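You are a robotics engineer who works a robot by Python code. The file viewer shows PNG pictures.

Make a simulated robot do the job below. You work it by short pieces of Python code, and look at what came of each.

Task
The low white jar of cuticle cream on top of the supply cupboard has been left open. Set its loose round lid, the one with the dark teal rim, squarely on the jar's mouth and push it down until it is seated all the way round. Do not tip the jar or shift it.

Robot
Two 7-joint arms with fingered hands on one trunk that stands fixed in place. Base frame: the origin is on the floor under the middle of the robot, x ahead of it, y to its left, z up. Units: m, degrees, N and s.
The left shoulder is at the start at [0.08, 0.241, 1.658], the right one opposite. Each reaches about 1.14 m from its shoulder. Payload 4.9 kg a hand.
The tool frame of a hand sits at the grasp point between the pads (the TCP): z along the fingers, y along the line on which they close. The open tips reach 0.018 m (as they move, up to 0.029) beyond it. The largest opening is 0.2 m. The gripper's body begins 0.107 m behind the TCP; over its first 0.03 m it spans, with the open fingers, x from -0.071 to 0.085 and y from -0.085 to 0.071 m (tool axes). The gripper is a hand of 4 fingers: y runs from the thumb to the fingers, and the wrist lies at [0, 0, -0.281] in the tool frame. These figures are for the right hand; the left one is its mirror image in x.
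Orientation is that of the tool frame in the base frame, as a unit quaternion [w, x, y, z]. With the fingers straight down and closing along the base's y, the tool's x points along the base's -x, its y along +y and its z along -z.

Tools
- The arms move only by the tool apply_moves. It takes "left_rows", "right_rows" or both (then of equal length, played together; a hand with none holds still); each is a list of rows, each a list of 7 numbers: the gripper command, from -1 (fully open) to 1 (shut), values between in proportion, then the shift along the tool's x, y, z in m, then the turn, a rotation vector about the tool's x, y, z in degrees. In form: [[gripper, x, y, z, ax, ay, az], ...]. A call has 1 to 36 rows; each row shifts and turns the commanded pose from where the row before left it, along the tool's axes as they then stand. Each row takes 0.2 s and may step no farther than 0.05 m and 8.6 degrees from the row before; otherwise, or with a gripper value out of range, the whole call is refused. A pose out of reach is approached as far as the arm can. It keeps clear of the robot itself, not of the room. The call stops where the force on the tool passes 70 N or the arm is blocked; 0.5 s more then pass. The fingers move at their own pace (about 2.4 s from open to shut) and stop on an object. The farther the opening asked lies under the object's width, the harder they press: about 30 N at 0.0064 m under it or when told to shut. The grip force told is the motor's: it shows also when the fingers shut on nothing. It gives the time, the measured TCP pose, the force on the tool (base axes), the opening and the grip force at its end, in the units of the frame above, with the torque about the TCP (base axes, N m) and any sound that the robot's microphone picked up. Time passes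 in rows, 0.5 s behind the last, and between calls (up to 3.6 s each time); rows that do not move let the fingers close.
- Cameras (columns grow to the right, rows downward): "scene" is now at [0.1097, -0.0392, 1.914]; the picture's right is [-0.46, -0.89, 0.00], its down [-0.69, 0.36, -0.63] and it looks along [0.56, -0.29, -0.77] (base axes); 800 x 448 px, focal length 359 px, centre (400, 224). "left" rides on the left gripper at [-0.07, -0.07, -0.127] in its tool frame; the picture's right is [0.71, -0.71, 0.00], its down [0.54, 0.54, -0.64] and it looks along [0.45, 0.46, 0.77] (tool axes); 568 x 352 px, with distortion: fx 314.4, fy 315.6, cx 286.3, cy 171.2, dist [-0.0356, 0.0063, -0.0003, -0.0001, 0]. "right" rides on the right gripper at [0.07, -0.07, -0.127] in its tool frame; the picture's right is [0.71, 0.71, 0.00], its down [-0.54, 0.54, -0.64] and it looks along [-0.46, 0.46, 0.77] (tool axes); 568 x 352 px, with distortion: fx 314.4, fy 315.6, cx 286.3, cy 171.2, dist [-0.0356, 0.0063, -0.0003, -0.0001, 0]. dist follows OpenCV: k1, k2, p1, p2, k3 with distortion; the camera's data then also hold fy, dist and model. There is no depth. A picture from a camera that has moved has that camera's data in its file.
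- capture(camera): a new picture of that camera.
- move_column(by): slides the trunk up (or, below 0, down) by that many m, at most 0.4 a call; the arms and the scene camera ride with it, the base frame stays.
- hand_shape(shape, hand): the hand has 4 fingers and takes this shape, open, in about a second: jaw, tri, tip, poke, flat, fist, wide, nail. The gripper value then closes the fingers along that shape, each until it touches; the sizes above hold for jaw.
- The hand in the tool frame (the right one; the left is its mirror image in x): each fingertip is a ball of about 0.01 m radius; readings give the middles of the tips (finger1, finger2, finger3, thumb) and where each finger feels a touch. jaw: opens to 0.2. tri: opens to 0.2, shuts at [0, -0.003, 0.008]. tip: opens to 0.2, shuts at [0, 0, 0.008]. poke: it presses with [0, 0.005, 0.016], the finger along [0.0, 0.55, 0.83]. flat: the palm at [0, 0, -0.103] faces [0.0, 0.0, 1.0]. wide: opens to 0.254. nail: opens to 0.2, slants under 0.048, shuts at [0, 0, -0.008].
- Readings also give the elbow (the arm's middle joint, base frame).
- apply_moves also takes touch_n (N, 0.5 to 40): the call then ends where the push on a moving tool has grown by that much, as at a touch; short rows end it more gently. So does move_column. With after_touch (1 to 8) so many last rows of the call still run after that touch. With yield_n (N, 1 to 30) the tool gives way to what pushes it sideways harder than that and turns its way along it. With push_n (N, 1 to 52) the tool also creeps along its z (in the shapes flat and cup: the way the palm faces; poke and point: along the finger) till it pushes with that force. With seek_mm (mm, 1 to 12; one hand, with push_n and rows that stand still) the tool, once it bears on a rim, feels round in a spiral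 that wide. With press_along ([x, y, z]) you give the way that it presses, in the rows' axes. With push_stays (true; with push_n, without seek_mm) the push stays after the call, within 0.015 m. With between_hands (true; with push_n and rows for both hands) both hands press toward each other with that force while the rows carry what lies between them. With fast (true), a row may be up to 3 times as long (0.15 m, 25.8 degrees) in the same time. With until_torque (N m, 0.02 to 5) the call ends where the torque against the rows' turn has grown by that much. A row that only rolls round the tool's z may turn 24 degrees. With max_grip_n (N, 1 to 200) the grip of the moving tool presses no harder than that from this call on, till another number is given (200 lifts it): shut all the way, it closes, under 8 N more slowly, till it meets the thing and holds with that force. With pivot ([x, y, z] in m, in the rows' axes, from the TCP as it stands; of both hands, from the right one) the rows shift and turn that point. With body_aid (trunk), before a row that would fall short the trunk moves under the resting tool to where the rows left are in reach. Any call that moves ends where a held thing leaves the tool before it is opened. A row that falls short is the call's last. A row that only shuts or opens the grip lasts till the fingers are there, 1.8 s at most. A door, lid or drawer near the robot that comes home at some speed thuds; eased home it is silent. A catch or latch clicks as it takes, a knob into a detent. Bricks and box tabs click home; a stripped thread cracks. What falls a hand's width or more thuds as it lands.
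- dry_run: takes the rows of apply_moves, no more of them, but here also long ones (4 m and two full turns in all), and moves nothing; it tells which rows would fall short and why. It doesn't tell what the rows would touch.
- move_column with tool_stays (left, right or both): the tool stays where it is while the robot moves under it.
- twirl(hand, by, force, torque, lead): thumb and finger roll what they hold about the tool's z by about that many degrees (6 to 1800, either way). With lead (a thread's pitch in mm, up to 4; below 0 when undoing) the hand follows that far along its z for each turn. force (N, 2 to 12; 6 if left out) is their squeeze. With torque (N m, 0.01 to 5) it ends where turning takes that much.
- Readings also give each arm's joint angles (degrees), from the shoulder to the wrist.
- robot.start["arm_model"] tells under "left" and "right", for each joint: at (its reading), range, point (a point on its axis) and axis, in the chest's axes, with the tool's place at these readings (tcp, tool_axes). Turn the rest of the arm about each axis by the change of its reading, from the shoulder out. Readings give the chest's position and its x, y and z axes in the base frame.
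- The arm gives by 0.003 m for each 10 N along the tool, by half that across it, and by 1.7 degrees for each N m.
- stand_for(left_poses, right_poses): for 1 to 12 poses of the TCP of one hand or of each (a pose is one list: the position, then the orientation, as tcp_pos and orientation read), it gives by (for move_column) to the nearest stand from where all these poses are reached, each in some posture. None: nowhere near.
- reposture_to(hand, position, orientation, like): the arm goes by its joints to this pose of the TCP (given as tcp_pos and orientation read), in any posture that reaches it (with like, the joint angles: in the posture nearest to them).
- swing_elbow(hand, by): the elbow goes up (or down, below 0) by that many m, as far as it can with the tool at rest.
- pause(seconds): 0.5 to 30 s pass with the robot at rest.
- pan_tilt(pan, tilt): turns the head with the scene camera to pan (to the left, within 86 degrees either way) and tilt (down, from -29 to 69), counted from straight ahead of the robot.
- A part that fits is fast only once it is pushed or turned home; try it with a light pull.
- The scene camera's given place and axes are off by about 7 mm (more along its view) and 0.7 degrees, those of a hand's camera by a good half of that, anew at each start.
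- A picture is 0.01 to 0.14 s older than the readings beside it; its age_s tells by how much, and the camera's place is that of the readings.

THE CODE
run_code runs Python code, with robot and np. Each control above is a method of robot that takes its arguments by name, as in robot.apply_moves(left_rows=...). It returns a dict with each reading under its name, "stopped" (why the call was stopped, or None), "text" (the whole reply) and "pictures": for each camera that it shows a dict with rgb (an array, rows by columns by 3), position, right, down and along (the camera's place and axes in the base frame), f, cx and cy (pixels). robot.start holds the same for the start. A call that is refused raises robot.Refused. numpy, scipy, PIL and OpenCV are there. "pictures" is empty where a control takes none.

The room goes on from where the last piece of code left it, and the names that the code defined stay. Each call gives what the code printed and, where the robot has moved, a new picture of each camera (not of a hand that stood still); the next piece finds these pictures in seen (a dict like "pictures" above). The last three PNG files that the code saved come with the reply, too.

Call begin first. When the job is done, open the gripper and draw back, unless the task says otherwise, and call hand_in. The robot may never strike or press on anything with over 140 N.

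Request:
begin()

```text
The code runs in /workdir/runs/start0.
time_s: 0.0
left_tcp_pos: [0.6661, 0.127, 1.1115]
left_orientation: [-0.001, 0.0, 1.0, 0.0]
left_contact_force: [-0.3, -0.1, -0.6]
left_wrist_torque: [0.02, 0.02, 0.01]
left_gripper_width: 0.2001
left_finger_force: 0.0
left_shape: jaw
left_fingertips: [[-0.109, 0.0001, 0.0082], [-0.0004, 0.1099, 0.0088], [0.1094, 0.0006, 0.0083], [0.0002, -0.1097, 0.0079]]
left_joint angles: [-11.2, 21.3, 0.2, 93.9, -0.1, -115.0, 101.0]
left_elbow: [0.2779, 0.201, 1.258]
right_tcp_pos: [0.5726, -0.3615, 1.0375]
right_orientation: [0.0, 0.0, 1.0, 0.0]
right_contact_force: [-0.8, 0.1, -0.6]
right_wrist_torque: [0.02, 0.01, 0.01]
right_gripper_width: 0.1998
right_finger_force: 0.1
right_shape: jaw
right_fingertips: [[0.1082, 0.0004, 0.0081], [0.0011, 0.1091, 0.0081], [-0.1093, 0.0002, 0.0079], [-0.0004, -0.1102, 0.0079]]
right_joint angles: [24.9, 7.8, -12.3, 102.1, 1.8, -109.6, -102.0]
right_elbow: [0.1742, -0.2758, 1.2199]
trunk travel left (down, up): [-0.676, 0.164]
chest position: [0.0068, -0.0009, 1.6576]
chest axes: [[1.0, 0.0, -0.0038], [0.0, 1.0, 0.0007], [0.0038, -0.0007, 1.0]]
head pan, tilt: [-27.5, 50.4]
at 0 s; pictures: scene, right, left
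```

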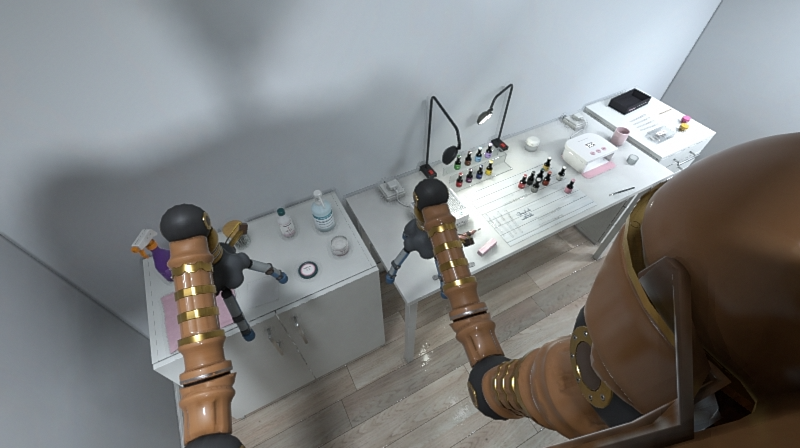

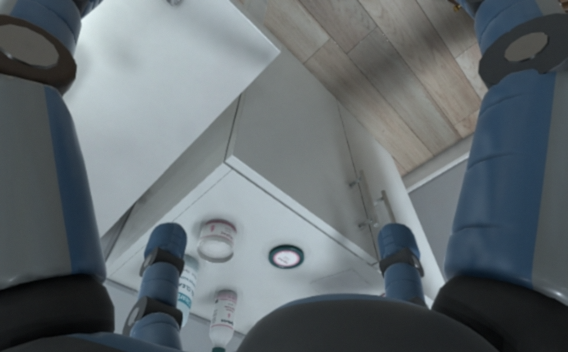

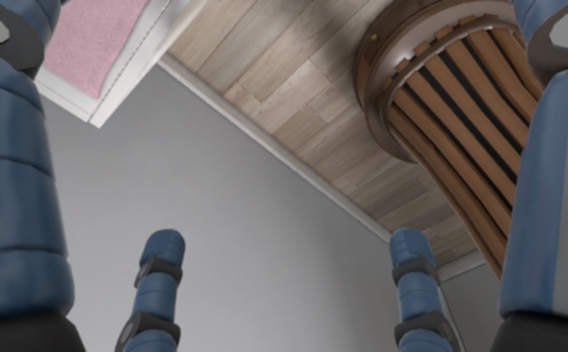

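```python
from PIL import Image
import cv2, os
print(robot.start.keys())
for k,v in robot.start['pictures'].items():
    print(k,{a:(b if a!='rgb' else b.shape) for a,b in v.items()})
print(robot.start['arm_model'])
def crop(img,x0,y0,x1,y1,s,name):
    im=Image.fromarray(img[y0:y1,x0:x1]).resize(((x1-x0)*s,(y1-y0)*s),Image.BICUBIC); im.save(name)
P=robot.start['pictures']
crop(P['scene']['rgb'],200,170,400,330,5,'a.png')
crop(P['right']['rgb'],150,190,350,350,5,'b.png')
```

```text
dict_keys(['stopped', 'text', 'time_s', 'left_tcp_pos', 'left_orientation', 'left_contact_force', 'left_wrist_torque', 'left_gripper_width', 'left_finger_force', 'left_shape', 'left_fingertips', 'left_joint angles', 'left_elbow', 'right_tcp_pos', 'right_orientation', 'right_contact_force', 'right_wrist_torque', 'right_gripper_width', 'right_finger_force', 'right_shape', 'right_fingertips', 'right_joint angles', 'right_elbow', 'trunk travel left (down, up)', 'chest position', 'chest axes', 'head pan, tilt', 'pictures', 'arm_model'])
scene {'position': array([ 0.1097, -0.0392,  1.914 ]), 'right': array([-0.4611, -0.8874,  0.0011]), 'down': array([-0.6866,  0.356 , -0.6339]), 'along': array([ 0.5621, -0.293 , -0.7734]), 'f': 359.4, 'cx': 400.0, 'cy': 224.0, 'age_s': 0.106, 'rgb': (448, 800, 3)}
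right {'position': array([ 0.5037, -0.4303,  1.1651]), 'right': array([-7.063e-01,  7.079e-01,  7.000e-04]), 'down': array([0.543 , 0.5411, 0.6422]), 'along': array([ 0.4542,  0.454 , -0.7665]), 'f': 314.4, 'cx': 286.3, 'cy': 171.2, 'fy': 315.6, 'dist': array([-0.0356,  0.0063, -0.0003, -0.0001,  0.    ]), 'model': 'radial', 'age_s': 0.112, 'rgb': (352, 568, 3)}
left {'position': array([0.7357, 0.0567, 1.2364]), 'right': array([-0.7072, -0.707 ,  0.0009]), 'down': array([-0.5402,  0.5412,  0.6445]), 'along': array([-0.4562,  0.4553, -0.7646]), 'f': 314.4, 'cx': 286.3, 'cy': 171.2, 'fy': 315.6, 'dist': array([-0.0356,  0.0063, -0.0003, -0.0001,  0.    ]), 'model': 'radial', 'age_s': 0.111, 'rgb': (352, 568, 3)}
{'left': {'at': [-11.22, 21.27, 0.15, 93.88, -0.09, -115.0, 101.04], 'range': [[-107.0, 107.0], [-66.0, 124.0], [-147.0, 147.0], [2.0, 147.0], [-164.0, 164.0], [-115.0, 115.0], [-172.0, 172.0]], 'point': [[0.0733, 0.2423, 0.1106], [0.0738, 0.2422, 0.0002], [0.122, 0.2326, -0.1246], [0.2723, 0.2029, -0.4007], [0.4068, 0.1766, -0.3815], [0.6558, 0.128, -0.2612], [0.6562, 0.1279, -0.3312]], 'axis': [[-0.0038, 0.0007, 1.0], [-0.1945, -0.9809, 0.0], [-0.3594, 0.0713, 0.9305], [-0.1921, -0.9814, 0.001], [-0.8868, 0.1732, -0.4285], [-0.1914, -0.9815, -0.0005], [-0.0064, 0.0007, 1.0]], 'slides': [False, False, False, False, False, False, False], 'tcp': [0.6576, 0.1278, -0.5419], 'tool_axes': [[-1.0, 0.0, -0.0064], [0.0, 1.0, -0.0007], [0.0064, -0.0007, -1.0]]}, 'right': {'at': [24.87, 7.83, -12.34, 102.14, 1.8, -109.62, -102.04], 'range': [[-107.0, 107.0], [-66.0, 124.0], [-147.0, 147.0], [2.0, 147.0], [-164.0, 164.0], [-115.0, 115.0], [-172.0, 172.0]], 'point': [[0.0733, -0.2396, 0.1109], [0.0737, -0.2397, 0.0006], [0.0908, -0.2475, -0.1322], [0.1707, -0.2745, -0.4365], [0.3057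, -0.3046, -0.4302], [0.5637, -0.3596, -0.3343], [0.5641, -0.3597, -0.4043]], 'axis': [[0.0038, -0.0007, -1.0], [-0.4206, -0.9072, -0.0009], [0.1273, -0.058, -0.9902], [-0.2189, -0.9753, 0.029], [0.919, -0.1961, 0.342], [-0.2086, -0.978, -0.0005], [0.0065, -0.0009, -1.0]], 'slides': [False, False, False, False, False, False, False], 'tcp': [0.5655, -0.3599, -0.615], 'tool_axes': [[-1.0, 0.0, -0.0065], [0.0, 1.0, -0.0009], [0.0065, -0.0009, -1.0]]}}
at 0 s; pictures: a.png, b.png
```

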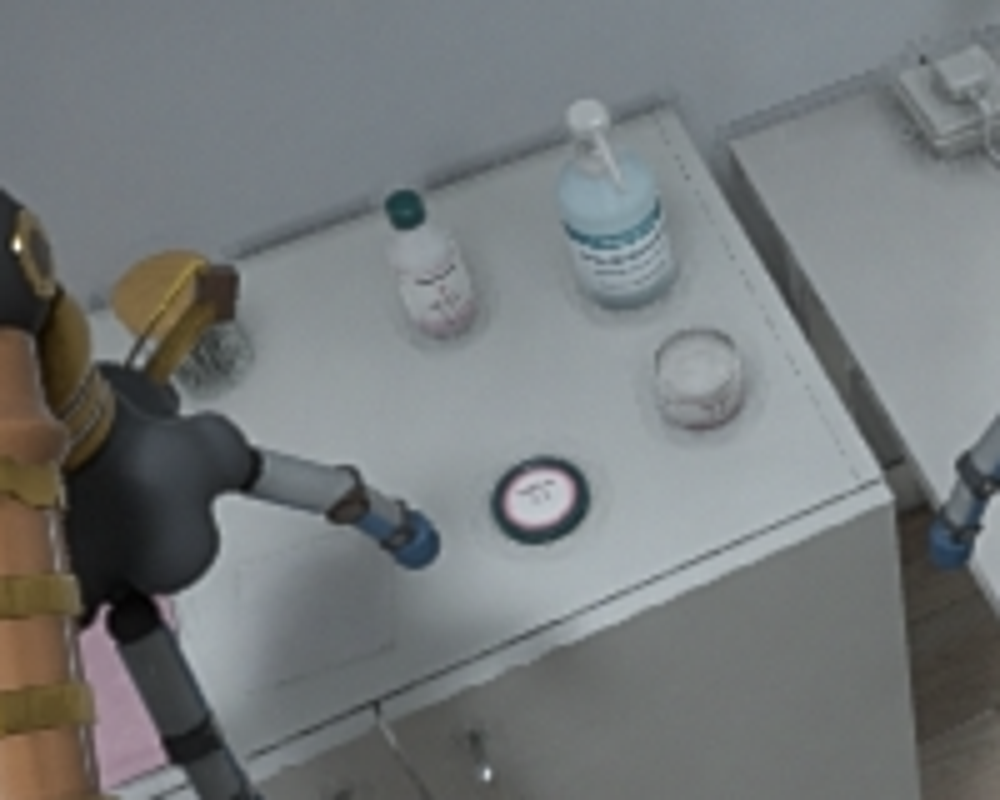

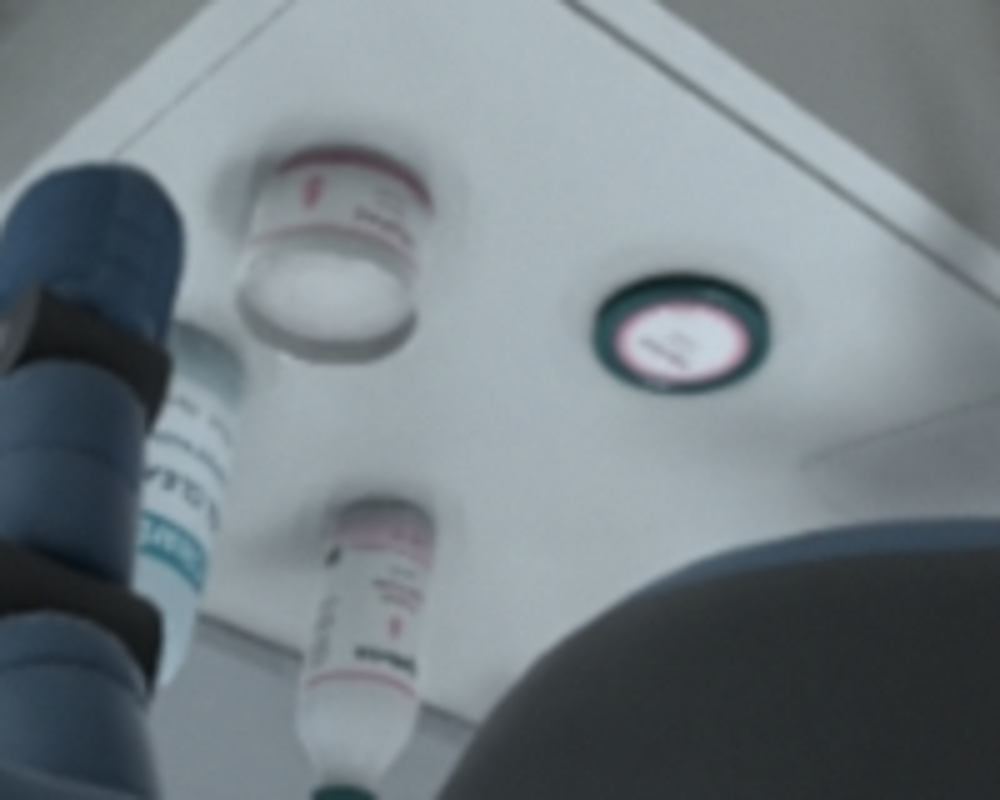

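```python
from scipy.spatial.transform import Rotation as Rot
def ray(c,u,v):
    if 'dist' in c:
        K=np.array([[c['f'],0,c['cx']],[0,c['fy'],c['cy']],[0,0,1]])
        x,y=cv2.undistortPoints(np.array([[[u,v]]],float),K,np.array(c['dist']))[0,0]
    else:
        x,y=(u-c['cx'])/c['f'],(v-c['cy'])/c['f']
    d=c['along']+x*c['right']+y*c['down']
    return np.array(c['position']),d/np.linalg.norm(d)
def proj(c,p):
    p=np.atleast_2d(p)-c['position']
    z=p@c['along']; x=p@c['right']/z; y=p@c['down']/z
    if 'dist' in c:
        k1,k2,p1,p2,k3=c['dist']; r2=x*x+y*y; g=1+k1*r2+k2*r2*r2
        x,y=x*g+2*p1*x*y+p2*(r2+2*x*x),y*g+p1*(r2+2*y*y)+2*p2*x*y
    return np.c_[c['f']*x+c['cx'],c.get('fy',c['f'])*y+c['cy']]
def tri(rs):
    A=np.zeros((3,3));b=np.zeros(3)
    for o,d in rs:
        M=np.eye(3)-np.outer(d,d);A+=M;b+=M@o
    p=np.linalg.solve(A,b)
    return p,[np.linalg.norm(np.cross(p-o,d)) for o,d in rs]
def onz(c,u,v,z):
    o,d=ray(c,u,v);return o+d*(z-o[2])/d[2]
print('lid',tri([ray(P['scene'],308.2,269.6),ray(P['right'],286.4,257.6)]))
print('jar',tri([ray(P['scene'],339.6,243),ray(P['right'],215.6,251)]))
print('corner',tri([ray(P['scene'],200+882/5,170+482/5),ray(P['right'],231,155)]))
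print('bottlecap',tri([ray(P['scene'],200+405/5,170+207/5),ray(P['right'],150+344/5,352)]))
```

```text
lid (array([ 0.87223604, -0.0656424 ,  0.80919414]), [np.float64(0.003573170164322264), np.float64(0.0035731701643219246)])
jar (array([ 0.9036741 , -0.20300932,  0.84728934]), [np.float64(0.0029589207515346642), np.float64(0.0029589207515348364)])
corner (array([ 0.77063412, -0.29044965,  0.79662876]), [np.float64(0.010940504292639895), np.float64(0.010940504292639609)])
bottlecap (array([ 1.0779175 , -0.05224785,  0.92385839]), [np.float64(0.004345396527371969), np.float64(0.004345396527371844)])
at 0 s; pictures: none, as the robot has not moved
```

```python
def Rq(q): return Rot.from_quat([q[1],q[2],q[3],q[0]])
def qR(R):
    q=R.as_quat(); return [float(q[3]),float(q[0]),float(q[1]),float(q[2])]
R0=Rq([0,0,1,0])
def Rdown(yaw): return Rot.from_euler('z',yaw,degrees=True)*R0
for yaw in [0,45,-45,90,-90]:
    q=qR(Rdown(yaw))
    poses=[[0.872,-0.066,0.82]+q,[0.872,-0.066,0.95]+q,[0.904,-0.203,0.85]+q,[0.904,-0.203,0.95]+q]
    r=robot.stand_for(right_poses=poses); print(yaw,r['text'])
q=qR(Rdown(0))
r=robot.stand_for(left_poses=[[0.872,-0.066,0.82]+q,[0.904,-0.203,0.85]+q]); print(r['text'])
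```

```text
0 by: None
45 by: None
-45 by: None
90 by: None
-90 by: None
by: None
at 0 s; pictures: scene
```

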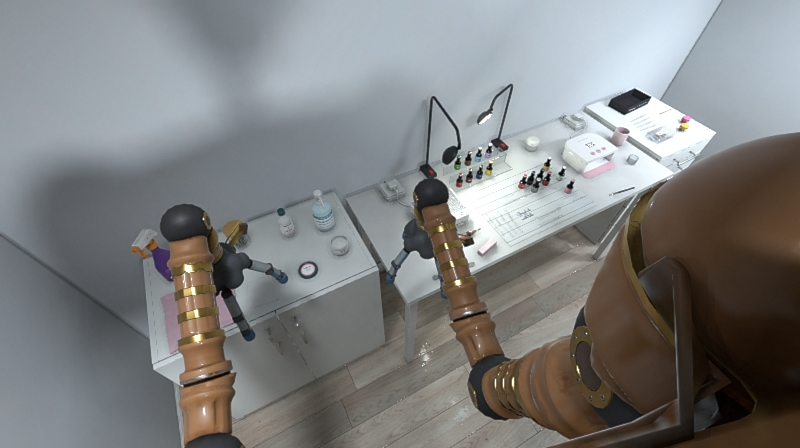

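```python
def Rt(yaw,tilt,az=0):
    # tilt: fingers lean outward (toward azimuth az)
    ax=Rot.from_euler('z',az,degrees=True).apply([0,-1,0])
    return Rot.from_rotvec(np.radians(tilt)*ax)*Rdown(yaw)
print(Rt(0,20).apply([0,0,1]))
for nm,p in [('lid',[0.872,-0.066,0.82]),('jar',[0.904,-0.203,0.85])]:
  for tilt in [0,5,10,15,20,30]:
    r=robot.stand_for(right_poses=[p+qR(Rt(0,tilt))]); print(nm,tilt,r['text'], [k for k in r])
```

```text
[ 0.34202014  0.         -0.93969262]
lid 0 by: -0.5 ['stopped', 'text', 'by', 'pictures']
lid 5 by: -0.5 ['stopped', 'text', 'by', 'pictures']
lid 10 by: -0.5 ['stopped', 'text', 'by', 'pictures']
lid 15 by: -0.5 ['stopped', 'text', 'by', 'pictures']
lid 20 by: -0.5 ['stopped', 'text', 'by', 'pictures']
lid 30 by: -0.5 ['stopped', 'text', 'by', 'pictures']
jar 0 by: None ['stopped', 'text', 'by', 'pictures']
jar 5 by: -0.5 ['stopped', 'text', 'by', 'pictures']
jar 10 by: -0.5 ['stopped', 'text', 'by', 'pictures']
jar 15 by: -0.5 ['stopped', 'text', 'by', 'pictures']
jar 20 by: -0.5 ['stopped', 'text', 'by', 'pictures']
jar 30 by: -0.5 ['stopped', 'text', 'by', 'pictures']
at 0 s; pictures: scene
```

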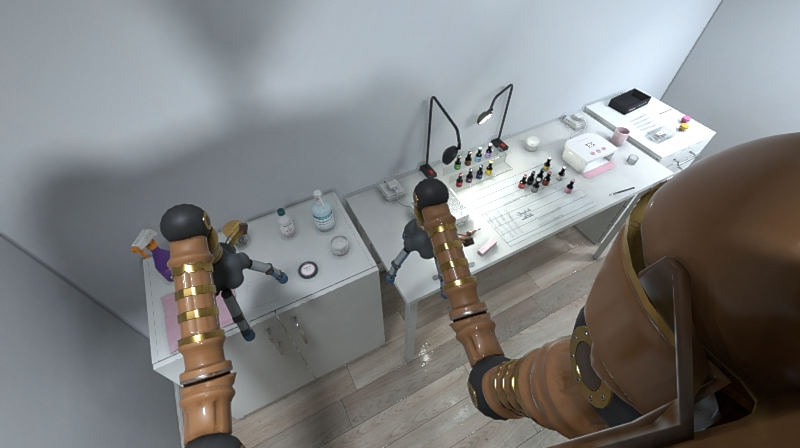

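```python
ims=[]
for pan,tilt in [(40,50),(0,65),(-65,55)]:
    robot.pan_tilt(pan=pan,tilt=tilt)
    c=robot.capture(camera='scene')['pictures']['scene']; ims.append(c)
    Image.fromarray(c['rgb']).save(f'look{len(ims)}.png')
r=robot.pan_tilt(pan=-8,tilt=50)
print(r['text'])
```

```text
time_s: 6.7
left_tcp_pos: [0.6656, 0.1271, 1.1117]
left_orientation: [-0.001, 0.0, 1.0, 0.001]
left_contact_force: [0.2, 0.3, 0.7]
left_wrist_torque: [0.01, 0.0, -0.01]
left_gripper_width: 0.2001
left_finger_force: 0.0
left_shape: jaw
left_fingertips: [[-0.109, 0.0001, 0.0082], [-0.0004, 0.1099, 0.0088], [0.1094, 0.0006, 0.0083], [0.0002, -0.1097, 0.0079]]
left_joint angles: [-11.2, 21.3, 0.1, 93.9, -0.1, -115.1, 101.0]
left_elbow: [0.2779, 0.201, 1.258]
right_tcp_pos: [0.5729, -0.3619, 1.0375]
right_orientation: [0.0, 0.0, 1.0, 0.001]
right_contact_force: [-0.4, -0.1, -0.1]
right_wrist_torque: [-0.01, -0.02, 0.02]
right_gripper_width: 0.1998
right_finger_force: 0.0
right_shape: jaw
right_fingertips: [[0.1082, 0.0004, 0.0081], [0.0011, 0.1091, 0.0081], [-0.1093, 0.0002, 0.0079], [-0.0004, -0.1102, 0.0079]]
right_joint angles: [24.9, 7.9, -12.3, 102.0, 1.8, -109.7, -102.1]
right_elbow: [0.1768, -0.2756, 1.2209]
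trunk travel left (down, up): [-0.676, 0.164]
chest position: [0.0069, -0.0009, 1.6576]
chest axes: [[1.0, 0.0, -0.0038], [0.0, 1.0, 0.0007], [0.0038, -0.0007, 1.0]]
head pan, tilt: [-7.9, 50.0]
at 7 s; pictures: scene, look1.png, look2.png, look3.png
```

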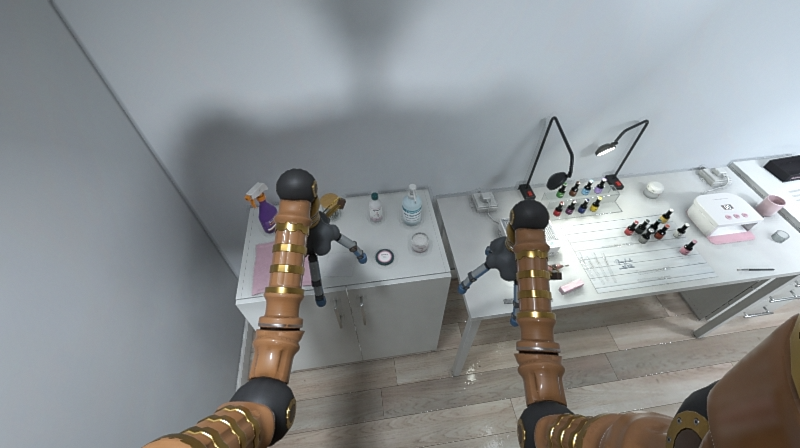

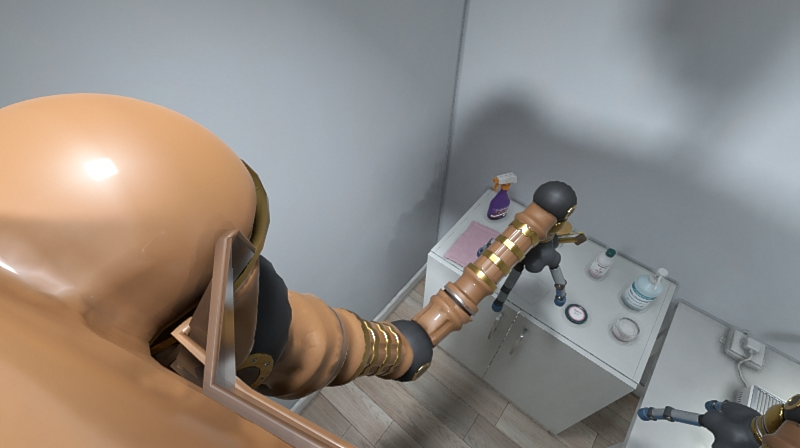

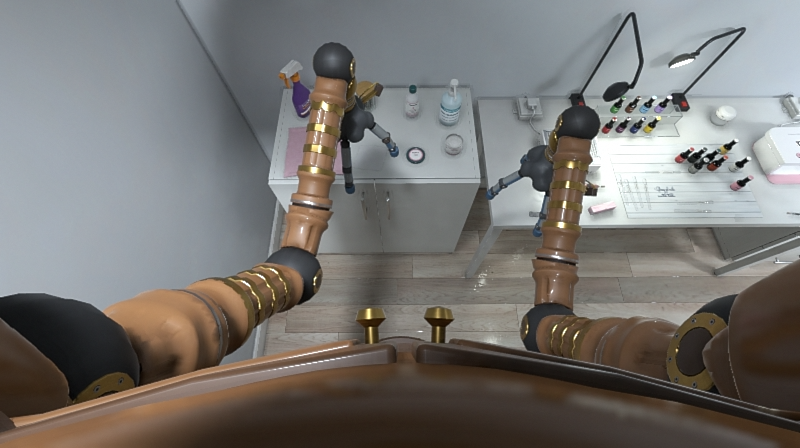

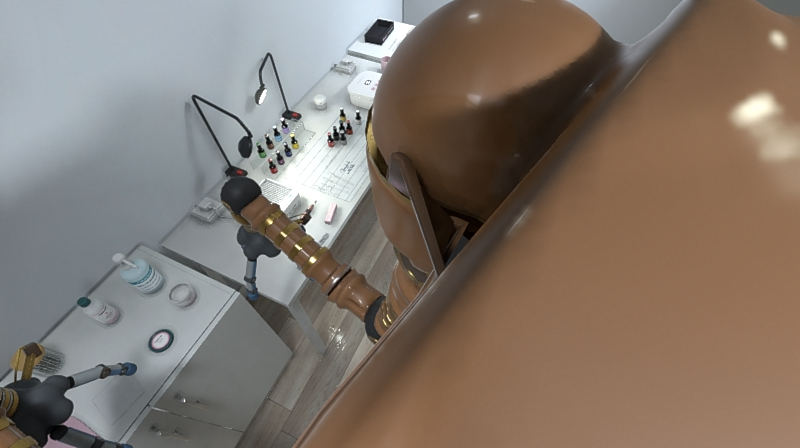

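```python
c=ims[1]
for nm,u,v,z in [('cup FL',269,182,.8),('cup FR',482,180,.8),('cup BR',471,88,.8),('cup BL',283,90,.8),('desk FL',492,225,.74),('desk BL',479,98,.74),('deskleg',470,276,0),('wallfloor',258,340,0),('wallfloor2',275,230,0),('cupfloor',455,251,0),('lamp',615,92,1.0),('pump base',450,118,.8),('bottle base',412,114,.8),('lid',416,155,.81),('jar',454,141,.847)]:
    print(nm,onz(c,u,v,z).round(3))
AM=robot.start['arm_model']
def fk(hand,q,chest,axes=None):
    m=AM[hand]; T=np.eye(4); pts=[]
    for i in range(7):
        a=np.array(m['axis'][i]);a=a/np.linalg.norm(a);p=np.array(m['point'][i])
        pts.append(T[:3,:3]@p+T[:3,3])
        R=Rot.from_rotvec(a*np.radians(q[i]-m['at'][i])).as_matrix()
        Ti=np.eye(4);Ti[:3,:3]=R;Ti[:3,3]=p-R@p;T=T@Ti
    tcp=T[:3,:3]@np.array(m['tcp'])+T[:3,3]; Rm=T[:3,:3]@np.array(m['tool_axes']).T
    A=np.array(axes if axes is not None else robot.start['chest axes']).T
    return A@tcp+chest,A@Rm,[A@p+chest for p in pts]
print(fk('right',r['right_joint angles'],np.array(r['chest position'])))
```

```text
cup FL [0.768 0.465 0.8  ]
cup FR [ 0.777 -0.291  0.8  ]
cup BR [ 1.213 -0.288  0.8  ]
cup BL [1.202 0.474 0.8  ]
desk FL [ 0.629 -0.325  0.74 ]
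desk BL [ 1.217 -0.333  0.74 ]
deskleg [ 0.661 -0.38   0.   ]
wallfloor [0.327 0.718 0.   ]
wallfloor2 [0.934 0.721 0.   ]
cupfloor [ 0.806 -0.308 -0.   ]
lamp [ 0.992 -0.709  1.   ]
pump base [ 1.057 -0.194  0.8  ]
bottle base [ 1.077 -0.047  0.8  ]
lid [ 0.877 -0.058  0.81 ]
jar [ 0.911 -0.194  0.847]
(array([ 0.56980749, -0.36107759,  1.03982789]), array([[-1.00002831e+00,  2.35460589e-04,  1.00185153e-04],
       [ 2.43993783e-04,  1.00000060e+00,  1.98895234e-04],
       [-1.00137137e-04,  1.98916319e-04, -1.00002897e+00]]), [array([ 0.08062142, -0.24057763,  1.76805374]), array([ 0.08060227, -0.24060041,  1.65775215]), array([ 0.09734082, -0.24838449,  1.52490416]), array([ 0.17640158, -0.27539757,  1.22038376]), array([ 0.31139369, -0.30567629,  1.22597976]), array([ 0.56980397, -0.36108612,  1.32053592]), array([ 0.56975593, -0.36110912,  1.2505342 ])])
at 7 s; pictures: none, as the robot has not moved
```

```python
S={'r':r}
def upd(r):
    if 'right_tcp_pos' in r: S['r']=r
    return r
def pose(h):
    r=S['r']; return np.array(r[h+'_tcp_pos']),Rq(r[h+'_orientation'])
def mkrows(p0,Ra,p1,Rb,g,step=0.04,astep=7,n=None):
    p0=np.array(p0,float);p1=np.array(p1,float)
    rv=(Ra.inv()*Rb).as_rotvec()
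    if n is None: n=max(1,int(np.ceil(np.linalg.norm(p1-p0)/step)),int(np.ceil(np.degrees(np.linalg.norm(rv))/astep)))
    rows=[]
    for i in range(n):
        Ri=Ra*Rot.from_rotvec(rv*i/n)
        rows.append([float(g)]+[float(x) for x in Ri.inv().apply((p1-p0)/n)]+[float(x) for x in np.degrees(rv/n)])
    return rows
def show(r,hs=('right',)):
    print('stopped:',r['stopped'],'t',r.get('time_s'))
    for h in hs:
        print(h,'pos',r[h+'_tcp_pos'],'q',r[h+'_orientation'],'F',r[h+'_contact_force'],'T',r[h+'_wrist_torque'],'w',r[h+'_gripper_width'],'ff',r[h+'_finger_force'])
        print('   tips',r[h+'_fingertips'],'J',r[h+'_joint angles'],'elb',r[h+'_elbow'])
    known=('_tcp_pos','_orientation','_contact_force','_wrist_torque','_gripper_width','_finger_force','_fingertips','_joint angles','_elbow','_shape','time_s','trunk travel','chest axes','head pan')
    for l in r['text'].split('\n'):
        if not any(k in l.split(':')[0] for k in known): print('  |',l)
G={'left':-1,'right':-1}
def goto(h,p,R=None,g=None,dry=False,step=0.04,astep=7,**kw):
    p0,Ra=pose(h)
    if R is None: R=Ra
    if g is None: g=G[h]
    rows=mkrows(p0,Ra,p,R,g,step,astep)
    if dry:
        r=robot.dry_run(**{h+'_rows':rows}); print(r['text']); return r
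    G[h]=g
    r=upd(robot.apply_moves(**{h+'_rows':rows},**kw)); show(r,(h,)); return r
goto('right',[0.80,-0.15,1.52],Rt(0,40),dry=True)
goto('left',[0.68,0.25,1.50],Rt(0,70),dry=True)
```

```text
every row is in reach
right fingertips at the last pose, as now bent (base frame): [[0.721, -0.148, 1.445], [0.804, -0.039, 1.515], [0.888, -0.148, 1.585], [0.804, -0.258, 1.515]]
every row is in reach
left fingertips at the last pose, as now bent (base frame): [[0.723, 0.251, 1.601], [0.686, 0.361, 1.497], [0.648, 0.25, 1.394], [0.686, 0.141, 1.497]]
at 7 s; pictures: scene
```

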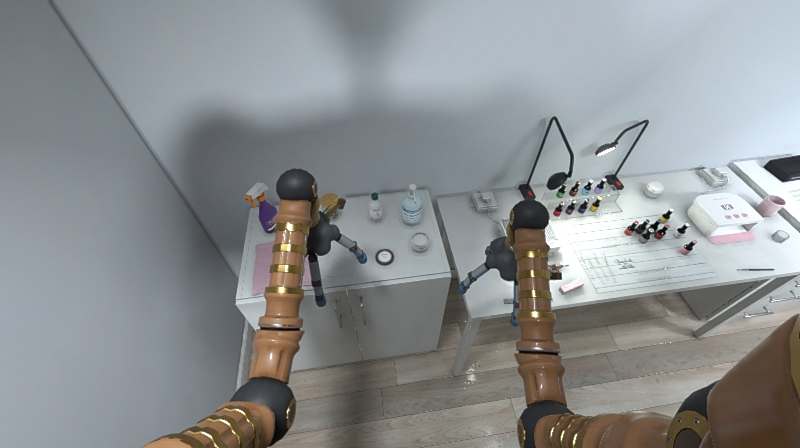

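```python
goto('left',[0.68,0.28,1.50],Rt(0,70))
goto('right',[0.80,-0.15,1.52],Rt(0,40))
r=upd(robot.move_column(by=-0.3)); show(r,('left','right'))
```

```text
stopped: None t 9.9
left pos [0.6793, 0.2813, 1.499] q [0.573, -0.001, 0.82, -0.001] F [0.1, -0.6, -0.6] T [-0.02, -0.02, 0.0] w 0.2001 ff 0.0
   tips [[-0.109, 0.0001, 0.0082], [-0.0004, 0.1099, 0.0088], [0.1094, 0.0006, 0.0083], [0.0002, -0.1097, 0.0079]] J [0.0, 12.7, 7.7, 145.2, 6.6, -88.1, 85.8] elb [0.2176, 0.2462, 1.2299]
  | left joints allow a turn about the tool's z of: [270.0, -90.0]
  | chest position: [0.0051, -0.0001, 1.658]
stopped: None t 14.4
right pos [0.7994, -0.1477, 1.5218] q [0.343, -0.002, 0.939, 0.0] F [0.0, 0.1, 0.1] T [0.02, -0.01, 0.04] w 0.1998 ff 0.0
   tips [[0.1082, 0.0004, 0.0081], [0.0011, 0.1091, 0.0081], [-0.1093, 0.0002, 0.0079], [-0.0004, -0.1102, 0.0079]] J [22.2, 54.4, -40.8, 113.0, 23.4, -113.9, -55.2] elb [0.4439, -0.3592, 1.4216]
  | right joints allow a turn about the tool's z of: [230.0, -160.0]
  | chest position: [0.0065, 0.0001, 1.6576]
stopped: None t 18.7
left pos [0.6766, 0.2802, 1.2005] q [0.573, -0.001, 0.82, -0.001] F [0.5, 0.6, 0.3] T [0.01, 0.02, 0.0] w 0.2001 ff 0.0
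   tips [[-0.109, 0.0001, 0.0082], [-0.0004, 0.1099, 0.0088], [0.1094, 0.0006, 0.0083], [0.0002, -0.1097, 0.0079]] J [0.7, 12.7, 6.9, 145.4, 6.6, -88.2, 86.0] elb [0.2187, 0.2479, 0.9279]
right pos [0.7985, -0.1481, 1.222] q [0.343, -0.002, 0.939, 0.0] F [0.2, 0.3, 0.0] T [0.01, 0.04, 0.05] w 0.1998 ff 0.1
   tips [[0.1082, 0.0004, 0.0081], [0.0011, 0.1091, 0.0081], [-0.1093, 0.0002, 0.0079], [-0.0004, -0.1102, 0.0079]] J [22.3, 54.6, -41.0, 112.8, 23.6, -113.8, -55.0] elb [0.4448, -0.3615, 1.1241]
  | chest position: [0.0062, -0.0004, 1.3588]
at 19 s; pictures: scene, right, left
```

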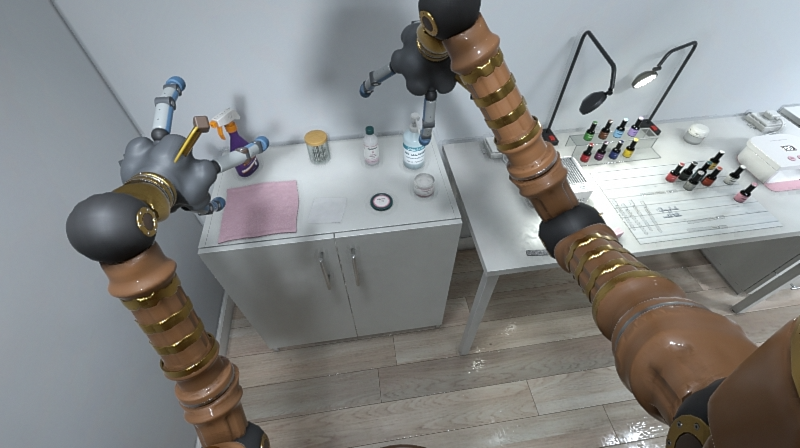

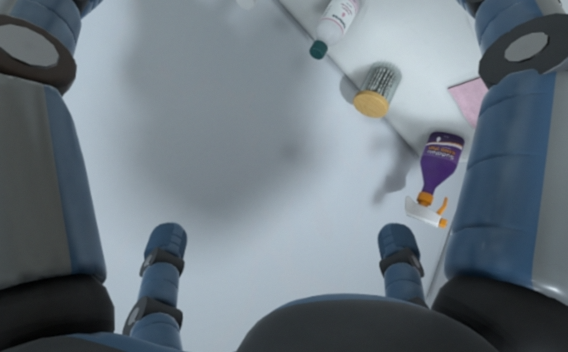

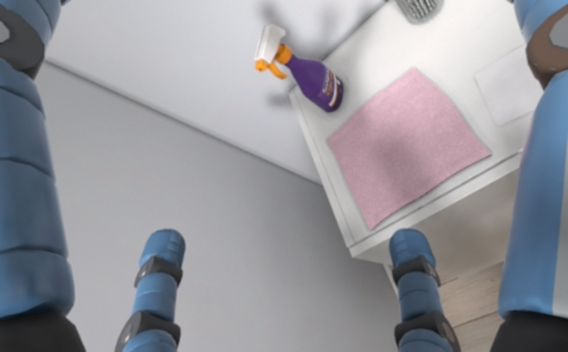

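```python
views=[('s1',seen['scene'])]
r=upd(robot.move_column(by=-0.2)); show(r,('left','right'))
r=upd(robot.pan_tilt(pan=-8,tilt=36))
goto('right',[0.872,-0.066,0.83],Rt(0,0),dry=True)
goto('right',[0.908,-0.2,0.87],Rt(0,0),dry=True)
```

```text
stopped: None t 21.7
left pos [0.6786, 0.282, 0.9997] q [0.573, -0.001, 0.82, -0.001] F [-0.2, 0.3, -0.8] T [-0.04, -0.01, 0.02] w 0.2001 ff 0.0
   tips [[-0.109, 0.0001, 0.0082], [-0.0004, 0.1099, 0.0088], [0.1094, 0.0006, 0.0083], [0.0002, -0.1097, 0.0079]] J [0.8, 12.6, 6.8, 145.1, 6.7, -87.8, 85.9] elb [0.2166, 0.2493, 0.7318]
right pos [0.7977, -0.1471, 1.023] q [0.343, -0.002, 0.939, 0.0] F [-0.8, -0.2, -0.9] T [0.03, 0.01, -0.02] w 0.1998 ff 0.1
   tips [[0.1082, 0.0004, 0.0081], [0.0011, 0.1091, 0.0081], [-0.1093, 0.0002, 0.0079], [-0.0004, -0.1102, 0.0079]] J [22.3, 54.6, -41.1, 112.8, 23.6, -113.7, -55.0] elb [0.4455, -0.3629, 0.9257]
  | chest position: [0.0042, -0.0005, 1.1595]
every row is in reach
right fingertips at the last pose, as now bent (base frame): [[0.763, -0.067, 0.822], [0.872, 0.041, 0.822], [0.981, -0.068, 0.821], [0.872, -0.178, 0.821]]
every row is in reach
right fingertips at the last pose, as now bent (base frame): [[0.798, -0.201, 0.861], [0.908, -0.092, 0.861], [1.016, -0.202, 0.861], [0.907, -0.311, 0.861]]
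at 23 s; pictures: scene, right, left
```

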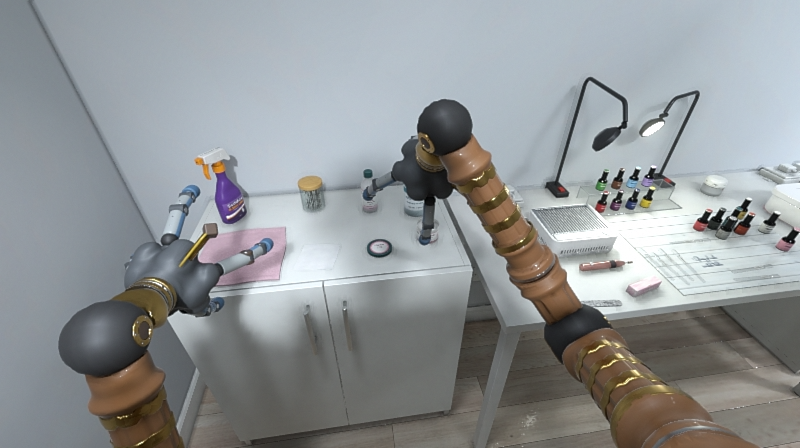

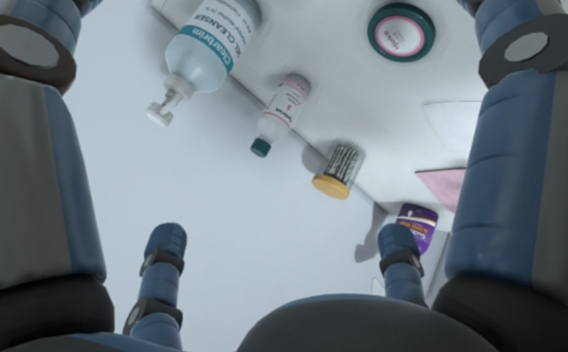

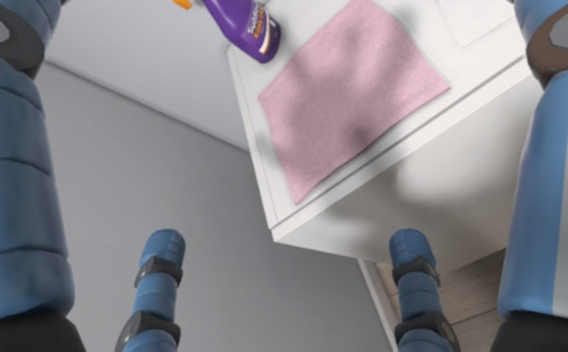

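```python
V=[]
def snap(tag,cam='right'):
    r=robot.capture(camera=cam); c=r['pictures'][cam]
    h=cam if cam!='scene' else 'right'
    p,R=pose(h)
    V.append(dict(tag=tag,cam=cam,c=c,p=p,R=R)); return c
goto('right',[0.86,-0.08,0.96],Rt(0,10))
goto('right',[0.872,-0.066,0.91],Rt(0,0))
c=snap('lid_y0')
crop(c['rgb'],0,0,568,352,2,'a.png')
```

```text
stopped: None t 24.3
right pos [0.8592, -0.0792, 0.9593] q [0.083, 0.002, 0.997, 0.0] F [-0.5, 0.1, 0.1] T [-0.01, 0.0, 0.0] w 0.1998 ff 0.0
   tips [[0.1082, 0.0004, 0.0081], [0.0011, 0.1091, 0.0081], [-0.1093, 0.0002, 0.0079], [-0.0004, -0.1102, 0.0079]] J [11.4, 71.9, -46.1, 70.8, 46.2, -113.8, -51.6] elb [0.5147, -0.2946, 1.0472]
  | right joints allow a turn about the tool's z of: [220.0, -130.0]
  | chest position: [0.0055, 0.0016, 1.1574]
stopped: None t 25.2
right pos [0.8743, -0.0674, 0.9091] q [0.002, 0.001, 1.0, 0.0] F [-0.1, 0.5, 0.4] T [-0.01, 0.0, -0.01] w 0.1998 ff 0.0
   tips [[0.1082, 0.0004, 0.0081], [0.0011, 0.1091, 0.0081], [-0.1093, 0.0002, 0.0079], [-0.0004, -0.1102, 0.0079]] J [7.9, 76.6, -52.9, 53.5, 55.1, -109.0, -54.9] elb [0.5205, -0.2679, 1.0798]
  | right joints allow a turn about the tool's z of: [230.0, -120.0]
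  | chest position: [0.0062, 0.0005, 1.1594]
at 25 s; pictures: scene, right, a.png
```

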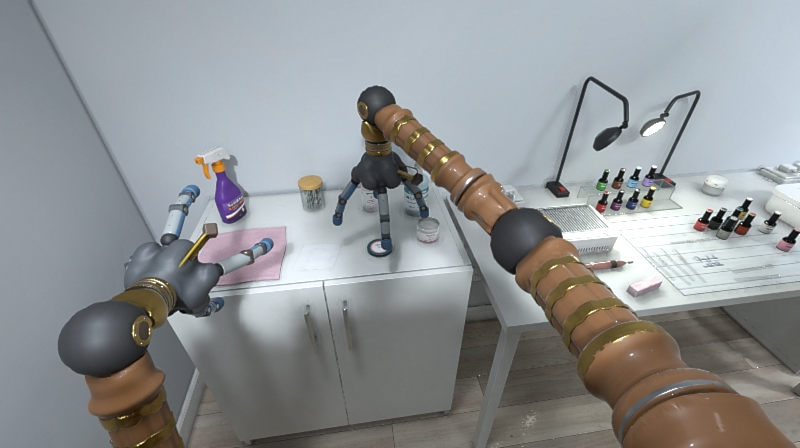

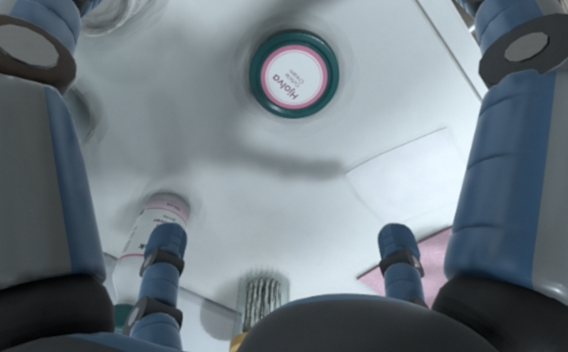

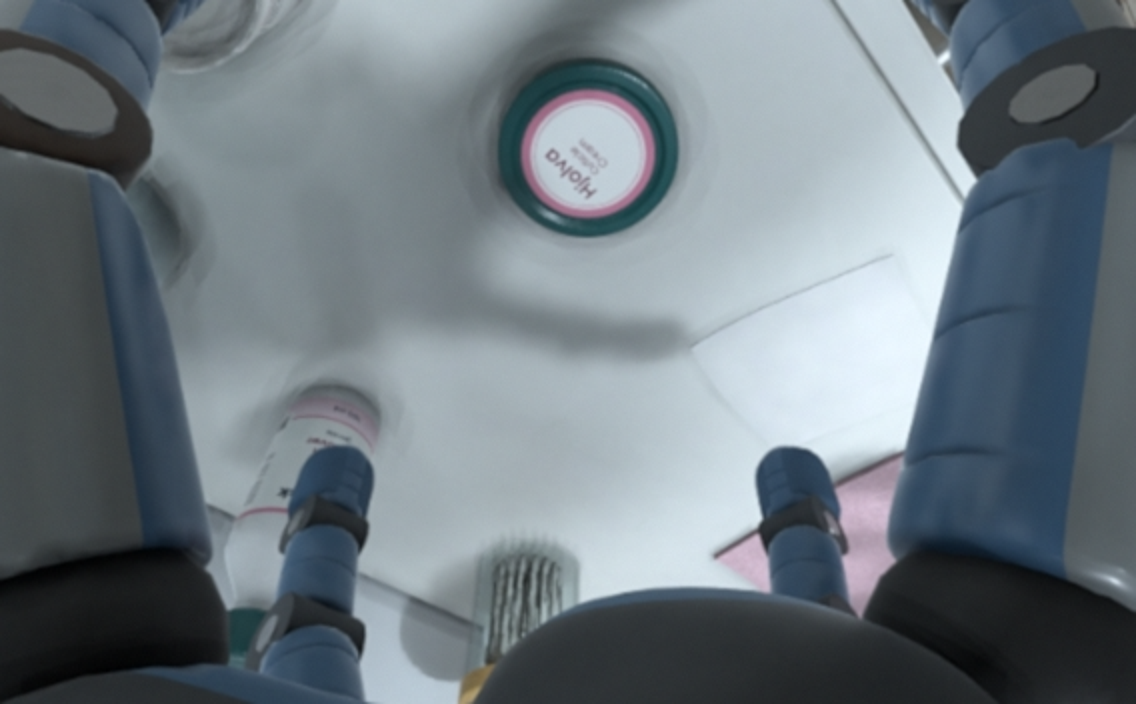

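```python
for yaw in [90,0,-90,-175]:
    goto('right',[0.872,-0.066,0.92],Rt(yaw,0),astep=8)
    upd(robot.pause(seconds=0.5))
    c=snap(f'lid_y{yaw}')
im=np.vstack([np.hstack([V[-4]['c']['rgb'],V[-3]['c']['rgb']]),np.hstack([V[-2]['c']['rgb'],V[-1]['c']['rgb']])])
Image.fromarray(im).save('a.png')
```

```text
stopped: None t 28.0
right pos [0.8706, -0.0664, 0.9206] q [-0.002, 0.709, -0.706, 0.0] F [0.1, -0.9, 0.7] T [0.05, 0.03, 0.05] w 0.1998 ff 0.1
   tips [[0.1082, 0.0004, 0.0081], [0.0011, 0.1091, 0.0081], [-0.1093, 0.0002, 0.0079], [-0.0004, -0.1102, 0.0079]] J [10.4, 81.2, -62.9, 54.0, 66.0, -105.4, -142.3] elb [0.5248, -0.2831, 1.1118]
  | right joints allow a turn about the tool's z of: [320.0, -30.0]
  | chest position: [0.005, -0.0, 1.1589]
stopped: None t 31.8
right pos [0.8723, -0.0668, 0.9215] q [0.0, 0.001, 1.0, 0.001] F [-0.2, 1.0, -0.1] T [-0.03, 0.01, 0.05] w 0.1998 ff 0.0
   tips [[0.1082, 0.0004, 0.0081], [0.0011, 0.1091, 0.0081], [-0.1093, 0.0002, 0.0079], [-0.0004, -0.1102, 0.0079]] J [7.3, 77.5, -52.3, 52.8, 55.2, -109.9, -55.0] elb [0.524, -0.266, 1.0879]
  | right joints allow a turn about the tool's z of: [230.0, -120.0]
  | chest position: [0.0051, 0.0003, 1.1591]
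stopped: None t 35.1
right pos [0.8725, -0.0661, 0.9188] q [0.0, 0.708, 0.706, -0.001] F [0.0, -0.3, -0.3] T [0.01, 0.0, 0.03] w 0.1998 ff 0.0
   tips [[0.1082, 0.0004, 0.0081], [0.0011, 0.1091, 0.0081], [-0.1093, 0.0002, 0.0079], [-0.0004, -0.1102, 0.0079]] J [3.9, 73.8, -41.5, 52.7, 43.8, -113.7, 31.4] elb [0.5193, -0.2426, 1.0642]
  | right joints allow a turn about the tool's z of: [140.0, -210.0]
  | chest position: [0.0049, 0.0008, 1.1604]
stopped: None t 38.3
right pos [0.8723, -0.0651, 0.9204] q [0.002, 0.999, 0.043, -0.001] F [-0.2, 0.1, 0.4] T [0.02, 0.01, 0.0] w 0.1998 ff 0.1
   tips [[0.1082, 0.0004, 0.0081], [0.0011, 0.1091, 0.0081], [-0.1093, 0.0002, 0.0079], [-0.0004, -0.1102, 0.0079]] J [1.4, 72.3, -34.4, 52.7, 36.6, -116.1, 113.5] elb [0.5137, -0.2312, 1.0546]
  | right joints allow a turn about the tool's z of: [50.0, -290.0]
  | chest position: [0.0051, -0.0001, 1.1578]
at 39 s; pictures: scene, right, a.png
```

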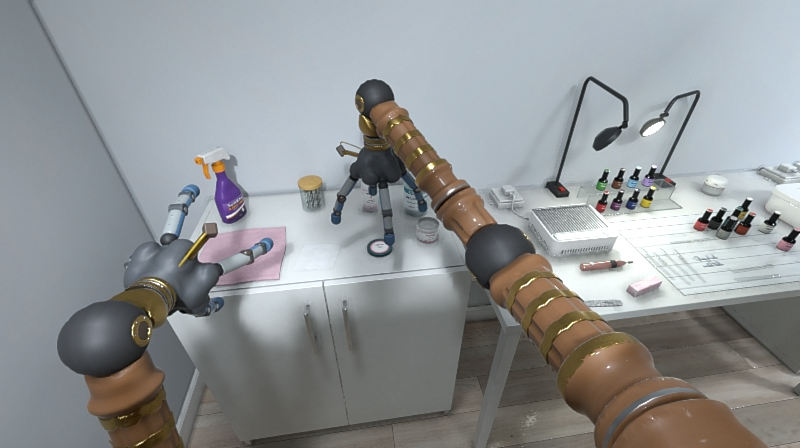

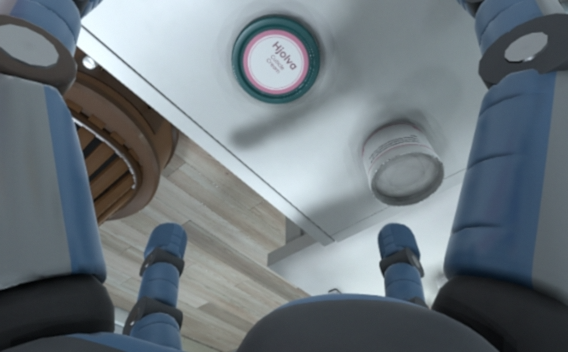

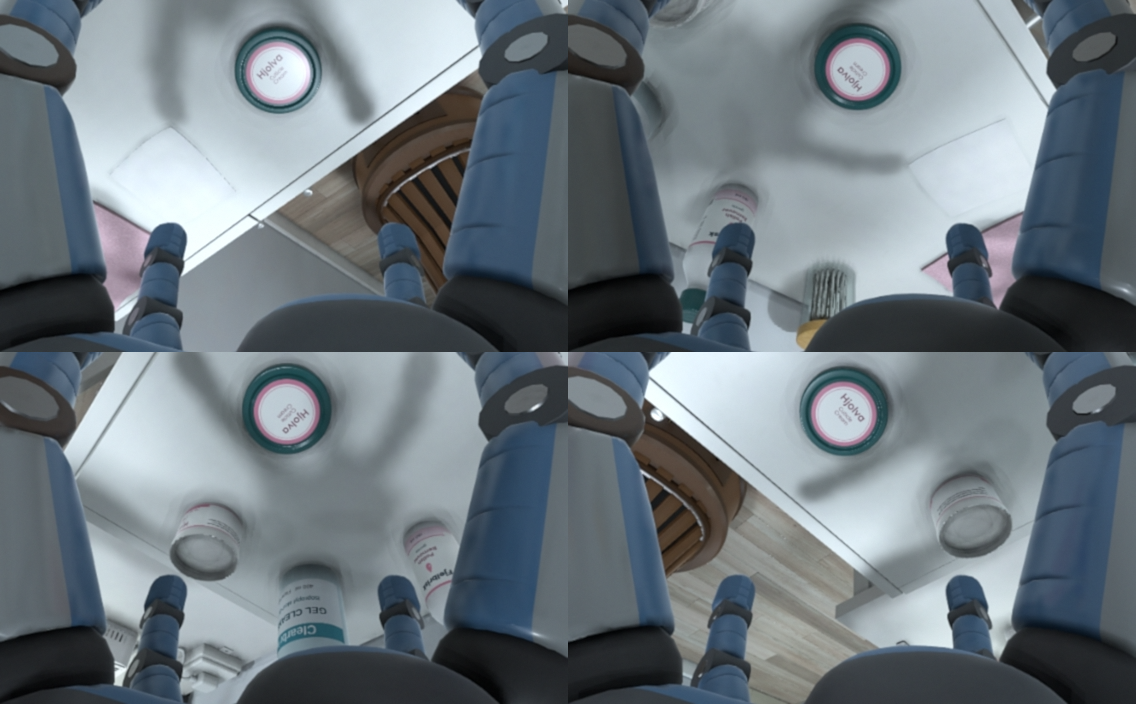

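```python
goto('right',[0.872,-0.066,0.92],Rt(-135,0),astep=8)
for i,(p,yaw) in enumerate([([0.885,-0.13,0.91],-135),([0.90,-0.195,0.92],-135)]):
    goto('right',p,Rt(yaw,0),astep=8,step=0.025)
    upd(robot.pause(seconds=0.5))
    c=snap(f'jar_{i}')
im=np.vstack([V[-2]['c']['rgb'],V[-1]['c']['rgb']])
crop(im,0,0,568,704,2,'a.png')
```

```text
stopped: None t 40.4
right pos [0.8698, -0.0669, 0.9207] q [0.0, 0.923, 0.385, 0.001] F [0.3, -0.9, -0.4] T [-0.02, 0.02, -0.05] w 0.1998 ff 0.2
   tips [[0.1082, 0.0004, 0.0081], [0.0011, 0.1091, 0.0081], [-0.1093, 0.0002, 0.0079], [-0.0004, -0.1102, 0.0079]] J [4.2, 73.4, -40.8, 53.9, 43.4, -114.3, 76.0] elb [0.5178, -0.2473, 1.062]
  | right joints allow a turn about the tool's z of: [90.0, -250.0]
  | chest position: [0.0051, -0.0002, 1.1576]
stopped: None t 41.5
right pos [0.8848, -0.13, 0.9095] q [-0.003, 0.925, 0.381, 0.0] F [-0.8, 0.4, 0.0] T [0.0, -0.01, 0.03] w 0.1998 ff 0.0
   tips [[0.1082, 0.0004, 0.0081], [0.0011, 0.1091, 0.0081], [-0.1093, 0.0002, 0.0079], [-0.0004, -0.1102, 0.0079]] J [8.1, 73.0, -40.1, 52.3, 42.5, -113.3, 71.0] elb [0.5191, -0.2766, 1.0573]
  | right joints allow a turn about the tool's z of: [100.0, -250.0]
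  | chest position: [0.006, -0.0004, 1.1569]
stopped: None t 43.0
right pos [0.903, -0.194, 0.9201] q [-0.003, 0.925, 0.381, -0.001] F [0.0, 0.3, 0.3] T [0.04, 0.01, 0.0] w 0.1998 ff 0.1
   tips [[0.1082, 0.0004, 0.0081], [0.0011, 0.1091, 0.0081], [-0.1093, 0.0002, 0.0079], [-0.0004, -0.1102, 0.0079]] J [11.7, 75.6, -40.9, 47.9, 43.4, -111.9, 65.2] elb [0.5164, -0.3059, 1.0766]
  | right joints allow a turn about the tool's z of: [110.0, -240.0]
  | chest position: [0.006, -0.0006, 1.157]
at 43 s; pictures: scene, right, a.png
```

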